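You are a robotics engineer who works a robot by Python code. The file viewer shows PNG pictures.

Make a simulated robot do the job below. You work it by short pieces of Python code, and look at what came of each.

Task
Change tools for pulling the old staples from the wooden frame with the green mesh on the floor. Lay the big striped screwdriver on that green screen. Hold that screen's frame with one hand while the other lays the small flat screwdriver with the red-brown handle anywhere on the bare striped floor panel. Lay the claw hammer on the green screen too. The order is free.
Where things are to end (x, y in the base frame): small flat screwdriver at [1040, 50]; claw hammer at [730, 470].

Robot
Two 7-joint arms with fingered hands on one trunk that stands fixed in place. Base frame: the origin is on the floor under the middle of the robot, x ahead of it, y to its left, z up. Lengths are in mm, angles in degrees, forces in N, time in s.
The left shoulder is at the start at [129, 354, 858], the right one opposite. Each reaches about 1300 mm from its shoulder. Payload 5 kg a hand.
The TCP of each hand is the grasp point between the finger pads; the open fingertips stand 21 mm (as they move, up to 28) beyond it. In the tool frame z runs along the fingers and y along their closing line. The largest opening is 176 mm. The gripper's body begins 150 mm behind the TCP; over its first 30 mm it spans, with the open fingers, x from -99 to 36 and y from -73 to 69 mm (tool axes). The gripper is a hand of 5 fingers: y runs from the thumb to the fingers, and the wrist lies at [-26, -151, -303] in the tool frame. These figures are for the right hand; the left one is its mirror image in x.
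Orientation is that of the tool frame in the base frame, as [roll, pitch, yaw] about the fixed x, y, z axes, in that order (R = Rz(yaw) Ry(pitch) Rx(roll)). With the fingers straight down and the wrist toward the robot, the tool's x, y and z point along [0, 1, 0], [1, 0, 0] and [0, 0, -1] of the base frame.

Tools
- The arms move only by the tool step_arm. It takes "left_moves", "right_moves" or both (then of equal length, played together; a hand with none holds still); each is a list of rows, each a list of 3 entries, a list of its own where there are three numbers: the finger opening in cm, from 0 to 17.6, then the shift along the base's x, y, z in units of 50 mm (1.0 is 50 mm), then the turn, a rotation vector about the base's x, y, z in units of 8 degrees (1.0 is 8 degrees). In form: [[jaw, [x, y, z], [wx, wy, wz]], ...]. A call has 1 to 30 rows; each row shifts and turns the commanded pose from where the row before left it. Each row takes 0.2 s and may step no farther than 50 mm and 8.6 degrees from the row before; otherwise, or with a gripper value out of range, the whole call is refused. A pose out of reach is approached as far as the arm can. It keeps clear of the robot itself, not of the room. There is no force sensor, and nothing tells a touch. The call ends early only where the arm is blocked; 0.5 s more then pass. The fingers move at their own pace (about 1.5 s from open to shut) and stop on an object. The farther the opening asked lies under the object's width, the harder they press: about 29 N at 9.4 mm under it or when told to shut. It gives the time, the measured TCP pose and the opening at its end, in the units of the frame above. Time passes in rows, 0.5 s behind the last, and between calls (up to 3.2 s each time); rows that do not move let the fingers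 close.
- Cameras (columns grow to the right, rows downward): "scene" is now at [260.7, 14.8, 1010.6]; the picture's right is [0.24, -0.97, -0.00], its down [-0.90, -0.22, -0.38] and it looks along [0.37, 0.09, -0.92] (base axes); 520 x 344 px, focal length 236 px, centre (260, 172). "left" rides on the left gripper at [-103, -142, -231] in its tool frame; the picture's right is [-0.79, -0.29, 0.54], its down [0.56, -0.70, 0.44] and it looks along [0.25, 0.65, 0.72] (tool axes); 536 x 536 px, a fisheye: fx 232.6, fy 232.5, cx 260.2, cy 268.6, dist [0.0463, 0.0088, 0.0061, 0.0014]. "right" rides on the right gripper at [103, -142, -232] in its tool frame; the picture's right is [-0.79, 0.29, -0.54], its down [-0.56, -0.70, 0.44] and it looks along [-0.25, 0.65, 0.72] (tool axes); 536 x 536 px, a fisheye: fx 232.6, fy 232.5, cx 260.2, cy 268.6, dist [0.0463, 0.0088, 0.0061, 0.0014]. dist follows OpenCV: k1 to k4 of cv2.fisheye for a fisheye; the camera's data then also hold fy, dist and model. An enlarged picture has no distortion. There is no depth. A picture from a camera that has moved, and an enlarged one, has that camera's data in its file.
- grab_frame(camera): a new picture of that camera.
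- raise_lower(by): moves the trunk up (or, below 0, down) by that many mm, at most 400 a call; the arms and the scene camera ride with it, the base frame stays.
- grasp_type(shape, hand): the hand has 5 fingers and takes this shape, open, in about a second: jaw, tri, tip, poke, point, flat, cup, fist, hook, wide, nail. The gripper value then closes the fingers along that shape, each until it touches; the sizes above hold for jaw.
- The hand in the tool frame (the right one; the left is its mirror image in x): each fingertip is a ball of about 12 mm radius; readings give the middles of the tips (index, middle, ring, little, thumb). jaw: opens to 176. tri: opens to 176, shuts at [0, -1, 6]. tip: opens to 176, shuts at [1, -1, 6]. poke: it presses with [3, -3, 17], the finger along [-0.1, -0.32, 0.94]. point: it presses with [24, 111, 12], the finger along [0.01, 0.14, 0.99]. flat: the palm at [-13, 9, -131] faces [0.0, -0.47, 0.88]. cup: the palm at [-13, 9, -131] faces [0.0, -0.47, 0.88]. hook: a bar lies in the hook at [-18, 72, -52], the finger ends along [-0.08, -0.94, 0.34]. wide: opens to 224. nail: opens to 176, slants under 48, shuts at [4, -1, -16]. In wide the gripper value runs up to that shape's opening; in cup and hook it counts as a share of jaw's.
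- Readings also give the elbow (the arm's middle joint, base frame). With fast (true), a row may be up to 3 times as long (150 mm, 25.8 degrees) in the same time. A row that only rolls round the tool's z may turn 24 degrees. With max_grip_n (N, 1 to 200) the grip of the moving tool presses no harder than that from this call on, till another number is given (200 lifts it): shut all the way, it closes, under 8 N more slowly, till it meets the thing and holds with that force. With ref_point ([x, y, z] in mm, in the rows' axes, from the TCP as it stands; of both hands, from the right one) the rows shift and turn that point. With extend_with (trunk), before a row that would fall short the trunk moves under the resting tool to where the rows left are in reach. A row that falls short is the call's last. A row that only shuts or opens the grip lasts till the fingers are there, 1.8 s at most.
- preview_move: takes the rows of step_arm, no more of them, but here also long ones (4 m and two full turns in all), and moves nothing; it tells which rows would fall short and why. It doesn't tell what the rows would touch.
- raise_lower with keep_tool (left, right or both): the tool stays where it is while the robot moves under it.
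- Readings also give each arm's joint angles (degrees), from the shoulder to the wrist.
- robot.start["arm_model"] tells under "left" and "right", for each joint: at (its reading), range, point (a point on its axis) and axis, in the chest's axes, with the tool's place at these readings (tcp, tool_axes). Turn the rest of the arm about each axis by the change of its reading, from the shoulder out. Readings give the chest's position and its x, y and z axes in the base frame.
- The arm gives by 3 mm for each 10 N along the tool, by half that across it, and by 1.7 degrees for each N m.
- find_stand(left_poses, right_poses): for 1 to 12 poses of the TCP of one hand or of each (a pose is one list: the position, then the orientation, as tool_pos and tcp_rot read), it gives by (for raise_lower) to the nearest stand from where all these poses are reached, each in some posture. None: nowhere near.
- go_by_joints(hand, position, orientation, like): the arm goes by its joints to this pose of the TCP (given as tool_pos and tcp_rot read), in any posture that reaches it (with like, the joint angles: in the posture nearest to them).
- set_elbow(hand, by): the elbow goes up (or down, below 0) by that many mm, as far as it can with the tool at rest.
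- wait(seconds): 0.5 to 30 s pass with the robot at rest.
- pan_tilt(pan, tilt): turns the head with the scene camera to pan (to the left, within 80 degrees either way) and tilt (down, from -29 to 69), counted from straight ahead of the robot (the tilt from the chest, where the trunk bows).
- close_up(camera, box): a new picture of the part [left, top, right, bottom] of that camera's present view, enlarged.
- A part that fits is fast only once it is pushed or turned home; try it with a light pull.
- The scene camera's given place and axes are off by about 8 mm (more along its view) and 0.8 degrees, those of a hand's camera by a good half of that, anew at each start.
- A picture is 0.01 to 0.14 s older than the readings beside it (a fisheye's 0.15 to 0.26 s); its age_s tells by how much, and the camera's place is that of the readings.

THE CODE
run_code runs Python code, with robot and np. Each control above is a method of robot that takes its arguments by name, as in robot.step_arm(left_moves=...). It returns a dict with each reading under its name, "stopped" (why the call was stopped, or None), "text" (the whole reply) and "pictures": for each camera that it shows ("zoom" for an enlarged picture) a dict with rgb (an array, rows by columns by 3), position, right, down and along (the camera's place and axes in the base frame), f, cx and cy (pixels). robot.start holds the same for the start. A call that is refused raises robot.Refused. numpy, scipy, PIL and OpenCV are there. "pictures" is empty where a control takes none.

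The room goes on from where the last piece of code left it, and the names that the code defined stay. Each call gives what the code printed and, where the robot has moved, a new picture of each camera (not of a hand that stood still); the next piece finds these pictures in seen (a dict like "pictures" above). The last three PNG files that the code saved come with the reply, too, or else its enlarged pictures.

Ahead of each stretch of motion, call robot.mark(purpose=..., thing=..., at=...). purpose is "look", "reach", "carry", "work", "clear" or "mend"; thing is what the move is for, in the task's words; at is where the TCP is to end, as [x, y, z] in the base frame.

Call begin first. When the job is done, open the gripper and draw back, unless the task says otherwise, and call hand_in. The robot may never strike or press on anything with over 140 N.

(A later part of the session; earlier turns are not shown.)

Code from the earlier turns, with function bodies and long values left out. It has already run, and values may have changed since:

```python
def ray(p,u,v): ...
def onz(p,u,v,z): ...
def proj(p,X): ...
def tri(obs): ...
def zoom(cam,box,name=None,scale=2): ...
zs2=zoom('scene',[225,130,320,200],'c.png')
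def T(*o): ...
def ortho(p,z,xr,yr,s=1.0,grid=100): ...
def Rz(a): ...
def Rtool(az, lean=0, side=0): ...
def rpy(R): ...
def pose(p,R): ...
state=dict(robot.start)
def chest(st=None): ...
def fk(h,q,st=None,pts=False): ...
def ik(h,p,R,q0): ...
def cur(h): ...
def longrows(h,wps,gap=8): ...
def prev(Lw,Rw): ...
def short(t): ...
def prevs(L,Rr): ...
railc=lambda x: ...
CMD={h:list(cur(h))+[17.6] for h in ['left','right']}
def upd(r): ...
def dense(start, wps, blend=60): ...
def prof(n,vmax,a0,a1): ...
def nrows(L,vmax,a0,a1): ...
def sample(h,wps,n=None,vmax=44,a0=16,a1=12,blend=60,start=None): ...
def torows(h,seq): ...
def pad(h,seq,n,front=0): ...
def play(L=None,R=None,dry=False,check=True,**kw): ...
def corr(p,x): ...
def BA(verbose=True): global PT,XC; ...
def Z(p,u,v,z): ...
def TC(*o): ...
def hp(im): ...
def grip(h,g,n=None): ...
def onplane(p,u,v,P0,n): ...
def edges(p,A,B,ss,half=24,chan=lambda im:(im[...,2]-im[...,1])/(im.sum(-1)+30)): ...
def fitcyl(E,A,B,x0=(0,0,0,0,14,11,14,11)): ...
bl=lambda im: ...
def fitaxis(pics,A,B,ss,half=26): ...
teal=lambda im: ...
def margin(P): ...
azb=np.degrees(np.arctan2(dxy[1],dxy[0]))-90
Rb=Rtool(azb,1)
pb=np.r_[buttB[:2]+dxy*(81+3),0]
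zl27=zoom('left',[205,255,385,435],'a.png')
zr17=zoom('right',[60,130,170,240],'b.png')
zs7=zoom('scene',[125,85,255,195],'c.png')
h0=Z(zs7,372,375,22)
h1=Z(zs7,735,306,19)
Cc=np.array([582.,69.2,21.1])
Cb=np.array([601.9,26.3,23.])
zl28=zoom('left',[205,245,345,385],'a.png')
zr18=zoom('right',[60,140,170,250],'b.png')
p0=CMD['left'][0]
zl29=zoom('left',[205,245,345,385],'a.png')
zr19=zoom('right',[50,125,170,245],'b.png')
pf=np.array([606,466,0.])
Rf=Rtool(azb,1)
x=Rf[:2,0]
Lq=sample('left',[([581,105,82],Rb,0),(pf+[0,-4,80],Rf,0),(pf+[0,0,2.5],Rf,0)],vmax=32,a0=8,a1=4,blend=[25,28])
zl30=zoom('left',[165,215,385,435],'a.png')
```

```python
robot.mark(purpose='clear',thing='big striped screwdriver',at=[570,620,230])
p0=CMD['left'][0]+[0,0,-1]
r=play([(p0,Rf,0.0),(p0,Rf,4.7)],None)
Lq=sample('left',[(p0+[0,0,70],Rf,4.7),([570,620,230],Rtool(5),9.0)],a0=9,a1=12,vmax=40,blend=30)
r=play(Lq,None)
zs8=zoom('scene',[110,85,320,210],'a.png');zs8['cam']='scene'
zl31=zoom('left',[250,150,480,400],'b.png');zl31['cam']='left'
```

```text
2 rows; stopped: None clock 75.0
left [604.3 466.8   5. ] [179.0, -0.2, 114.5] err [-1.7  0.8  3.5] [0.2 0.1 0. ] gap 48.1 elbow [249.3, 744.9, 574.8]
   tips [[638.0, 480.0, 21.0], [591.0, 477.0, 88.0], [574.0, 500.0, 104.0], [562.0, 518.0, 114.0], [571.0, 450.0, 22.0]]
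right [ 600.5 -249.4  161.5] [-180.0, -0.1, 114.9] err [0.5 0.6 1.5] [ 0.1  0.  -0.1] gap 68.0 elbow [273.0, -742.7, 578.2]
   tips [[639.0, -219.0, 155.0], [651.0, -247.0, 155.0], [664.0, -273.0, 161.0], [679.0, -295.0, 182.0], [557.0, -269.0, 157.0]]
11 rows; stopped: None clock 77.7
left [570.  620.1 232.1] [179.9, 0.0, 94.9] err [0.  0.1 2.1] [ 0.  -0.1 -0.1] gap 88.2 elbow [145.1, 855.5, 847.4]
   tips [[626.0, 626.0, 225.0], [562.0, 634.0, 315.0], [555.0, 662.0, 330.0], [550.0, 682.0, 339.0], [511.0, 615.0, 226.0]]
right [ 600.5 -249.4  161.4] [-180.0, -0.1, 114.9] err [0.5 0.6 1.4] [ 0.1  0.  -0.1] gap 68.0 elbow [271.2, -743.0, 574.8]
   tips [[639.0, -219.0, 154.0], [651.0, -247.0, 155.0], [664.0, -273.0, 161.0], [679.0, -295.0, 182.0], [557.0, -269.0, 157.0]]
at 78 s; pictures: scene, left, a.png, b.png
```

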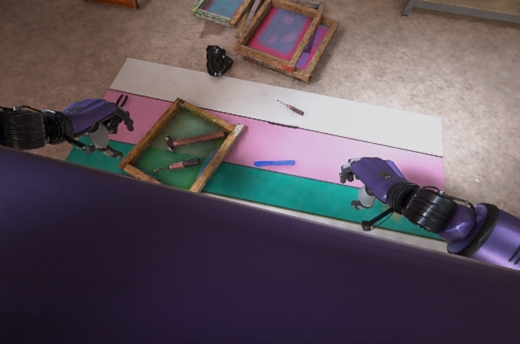

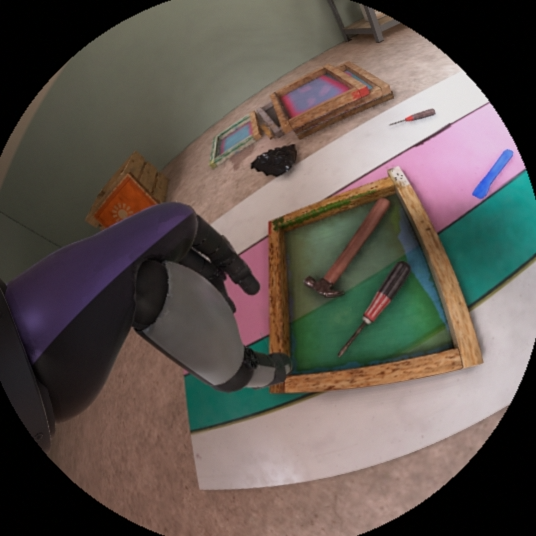

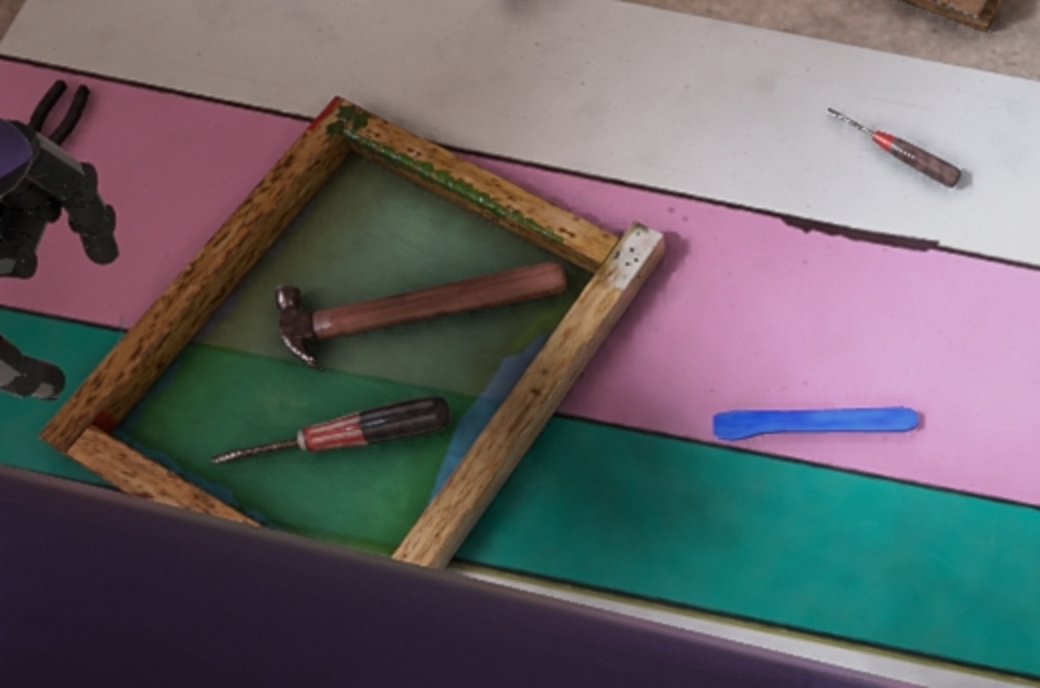

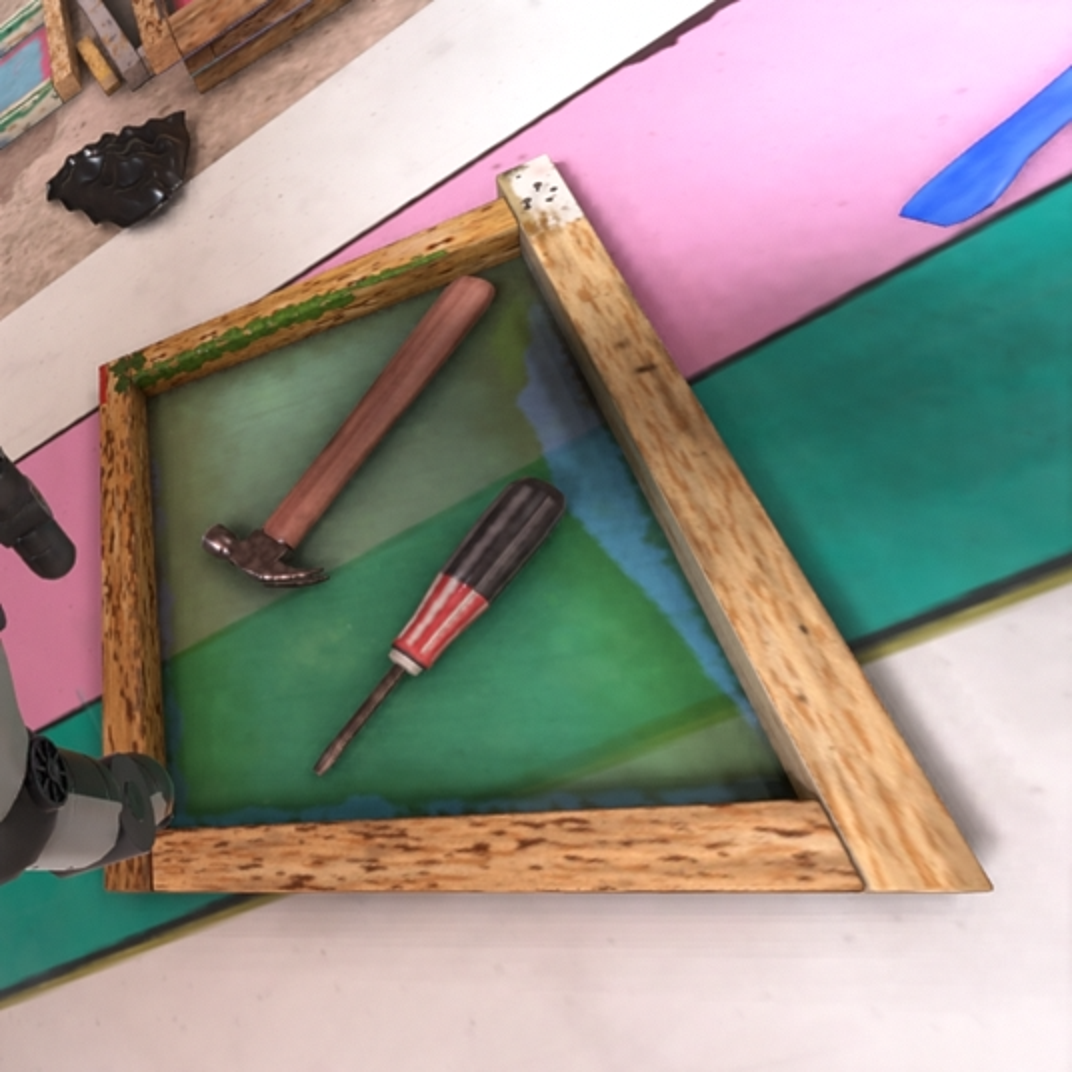

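```python
a=Z(zs8,829,110,16);b=Z(zs8,958,179,16);print('small middle',(a+b)/2)
a=Z(zs8,281,328,22);b=Z(zs8,566,276,19);print('hammer middle',(a+b)/2,np.linalg.norm(((a+b)/2)[:2]-[730,470]))
print('big',TC((zs8,212,460),(zl31,318,772)),TC((zs8,449,411),(zl31,545,488)))
print('frame',Z(zl31,991,890,39),PT['cornerNRo'].round(1),Z(zs8,40,435,41),PT['cornerNL'].round(1))
print('blue',Z(zl31,900,214,6.5),PT['bluecorner'].round(1),Z(zs8,920,419,12),Z(zs2,747,320,12))
```

```text
small middle [1037.25   47.8    16.  ]
hammer middle [745.8 453.6  20.5] 22.772790781983655
big (array([544.6, 592.5,  13.1]), [0.2, 0.2]) (array([640.6, 392.6,  21.3]), [0.5, 0.5])
frame [415.9 376.9  39. ] [414.8 376.9  38.2] [523.3 738.   41. ] [521.7 740.6  41.1]
blue [701.6 155.3   6.5] [699.6 153.9   6.4] [738.6 -35.7  12. ] [738.8 -34.9  12. ]
at 78 s; pictures: none, as the robot has not moved
```

Request:
hand_in()

```text
Handed in.
```

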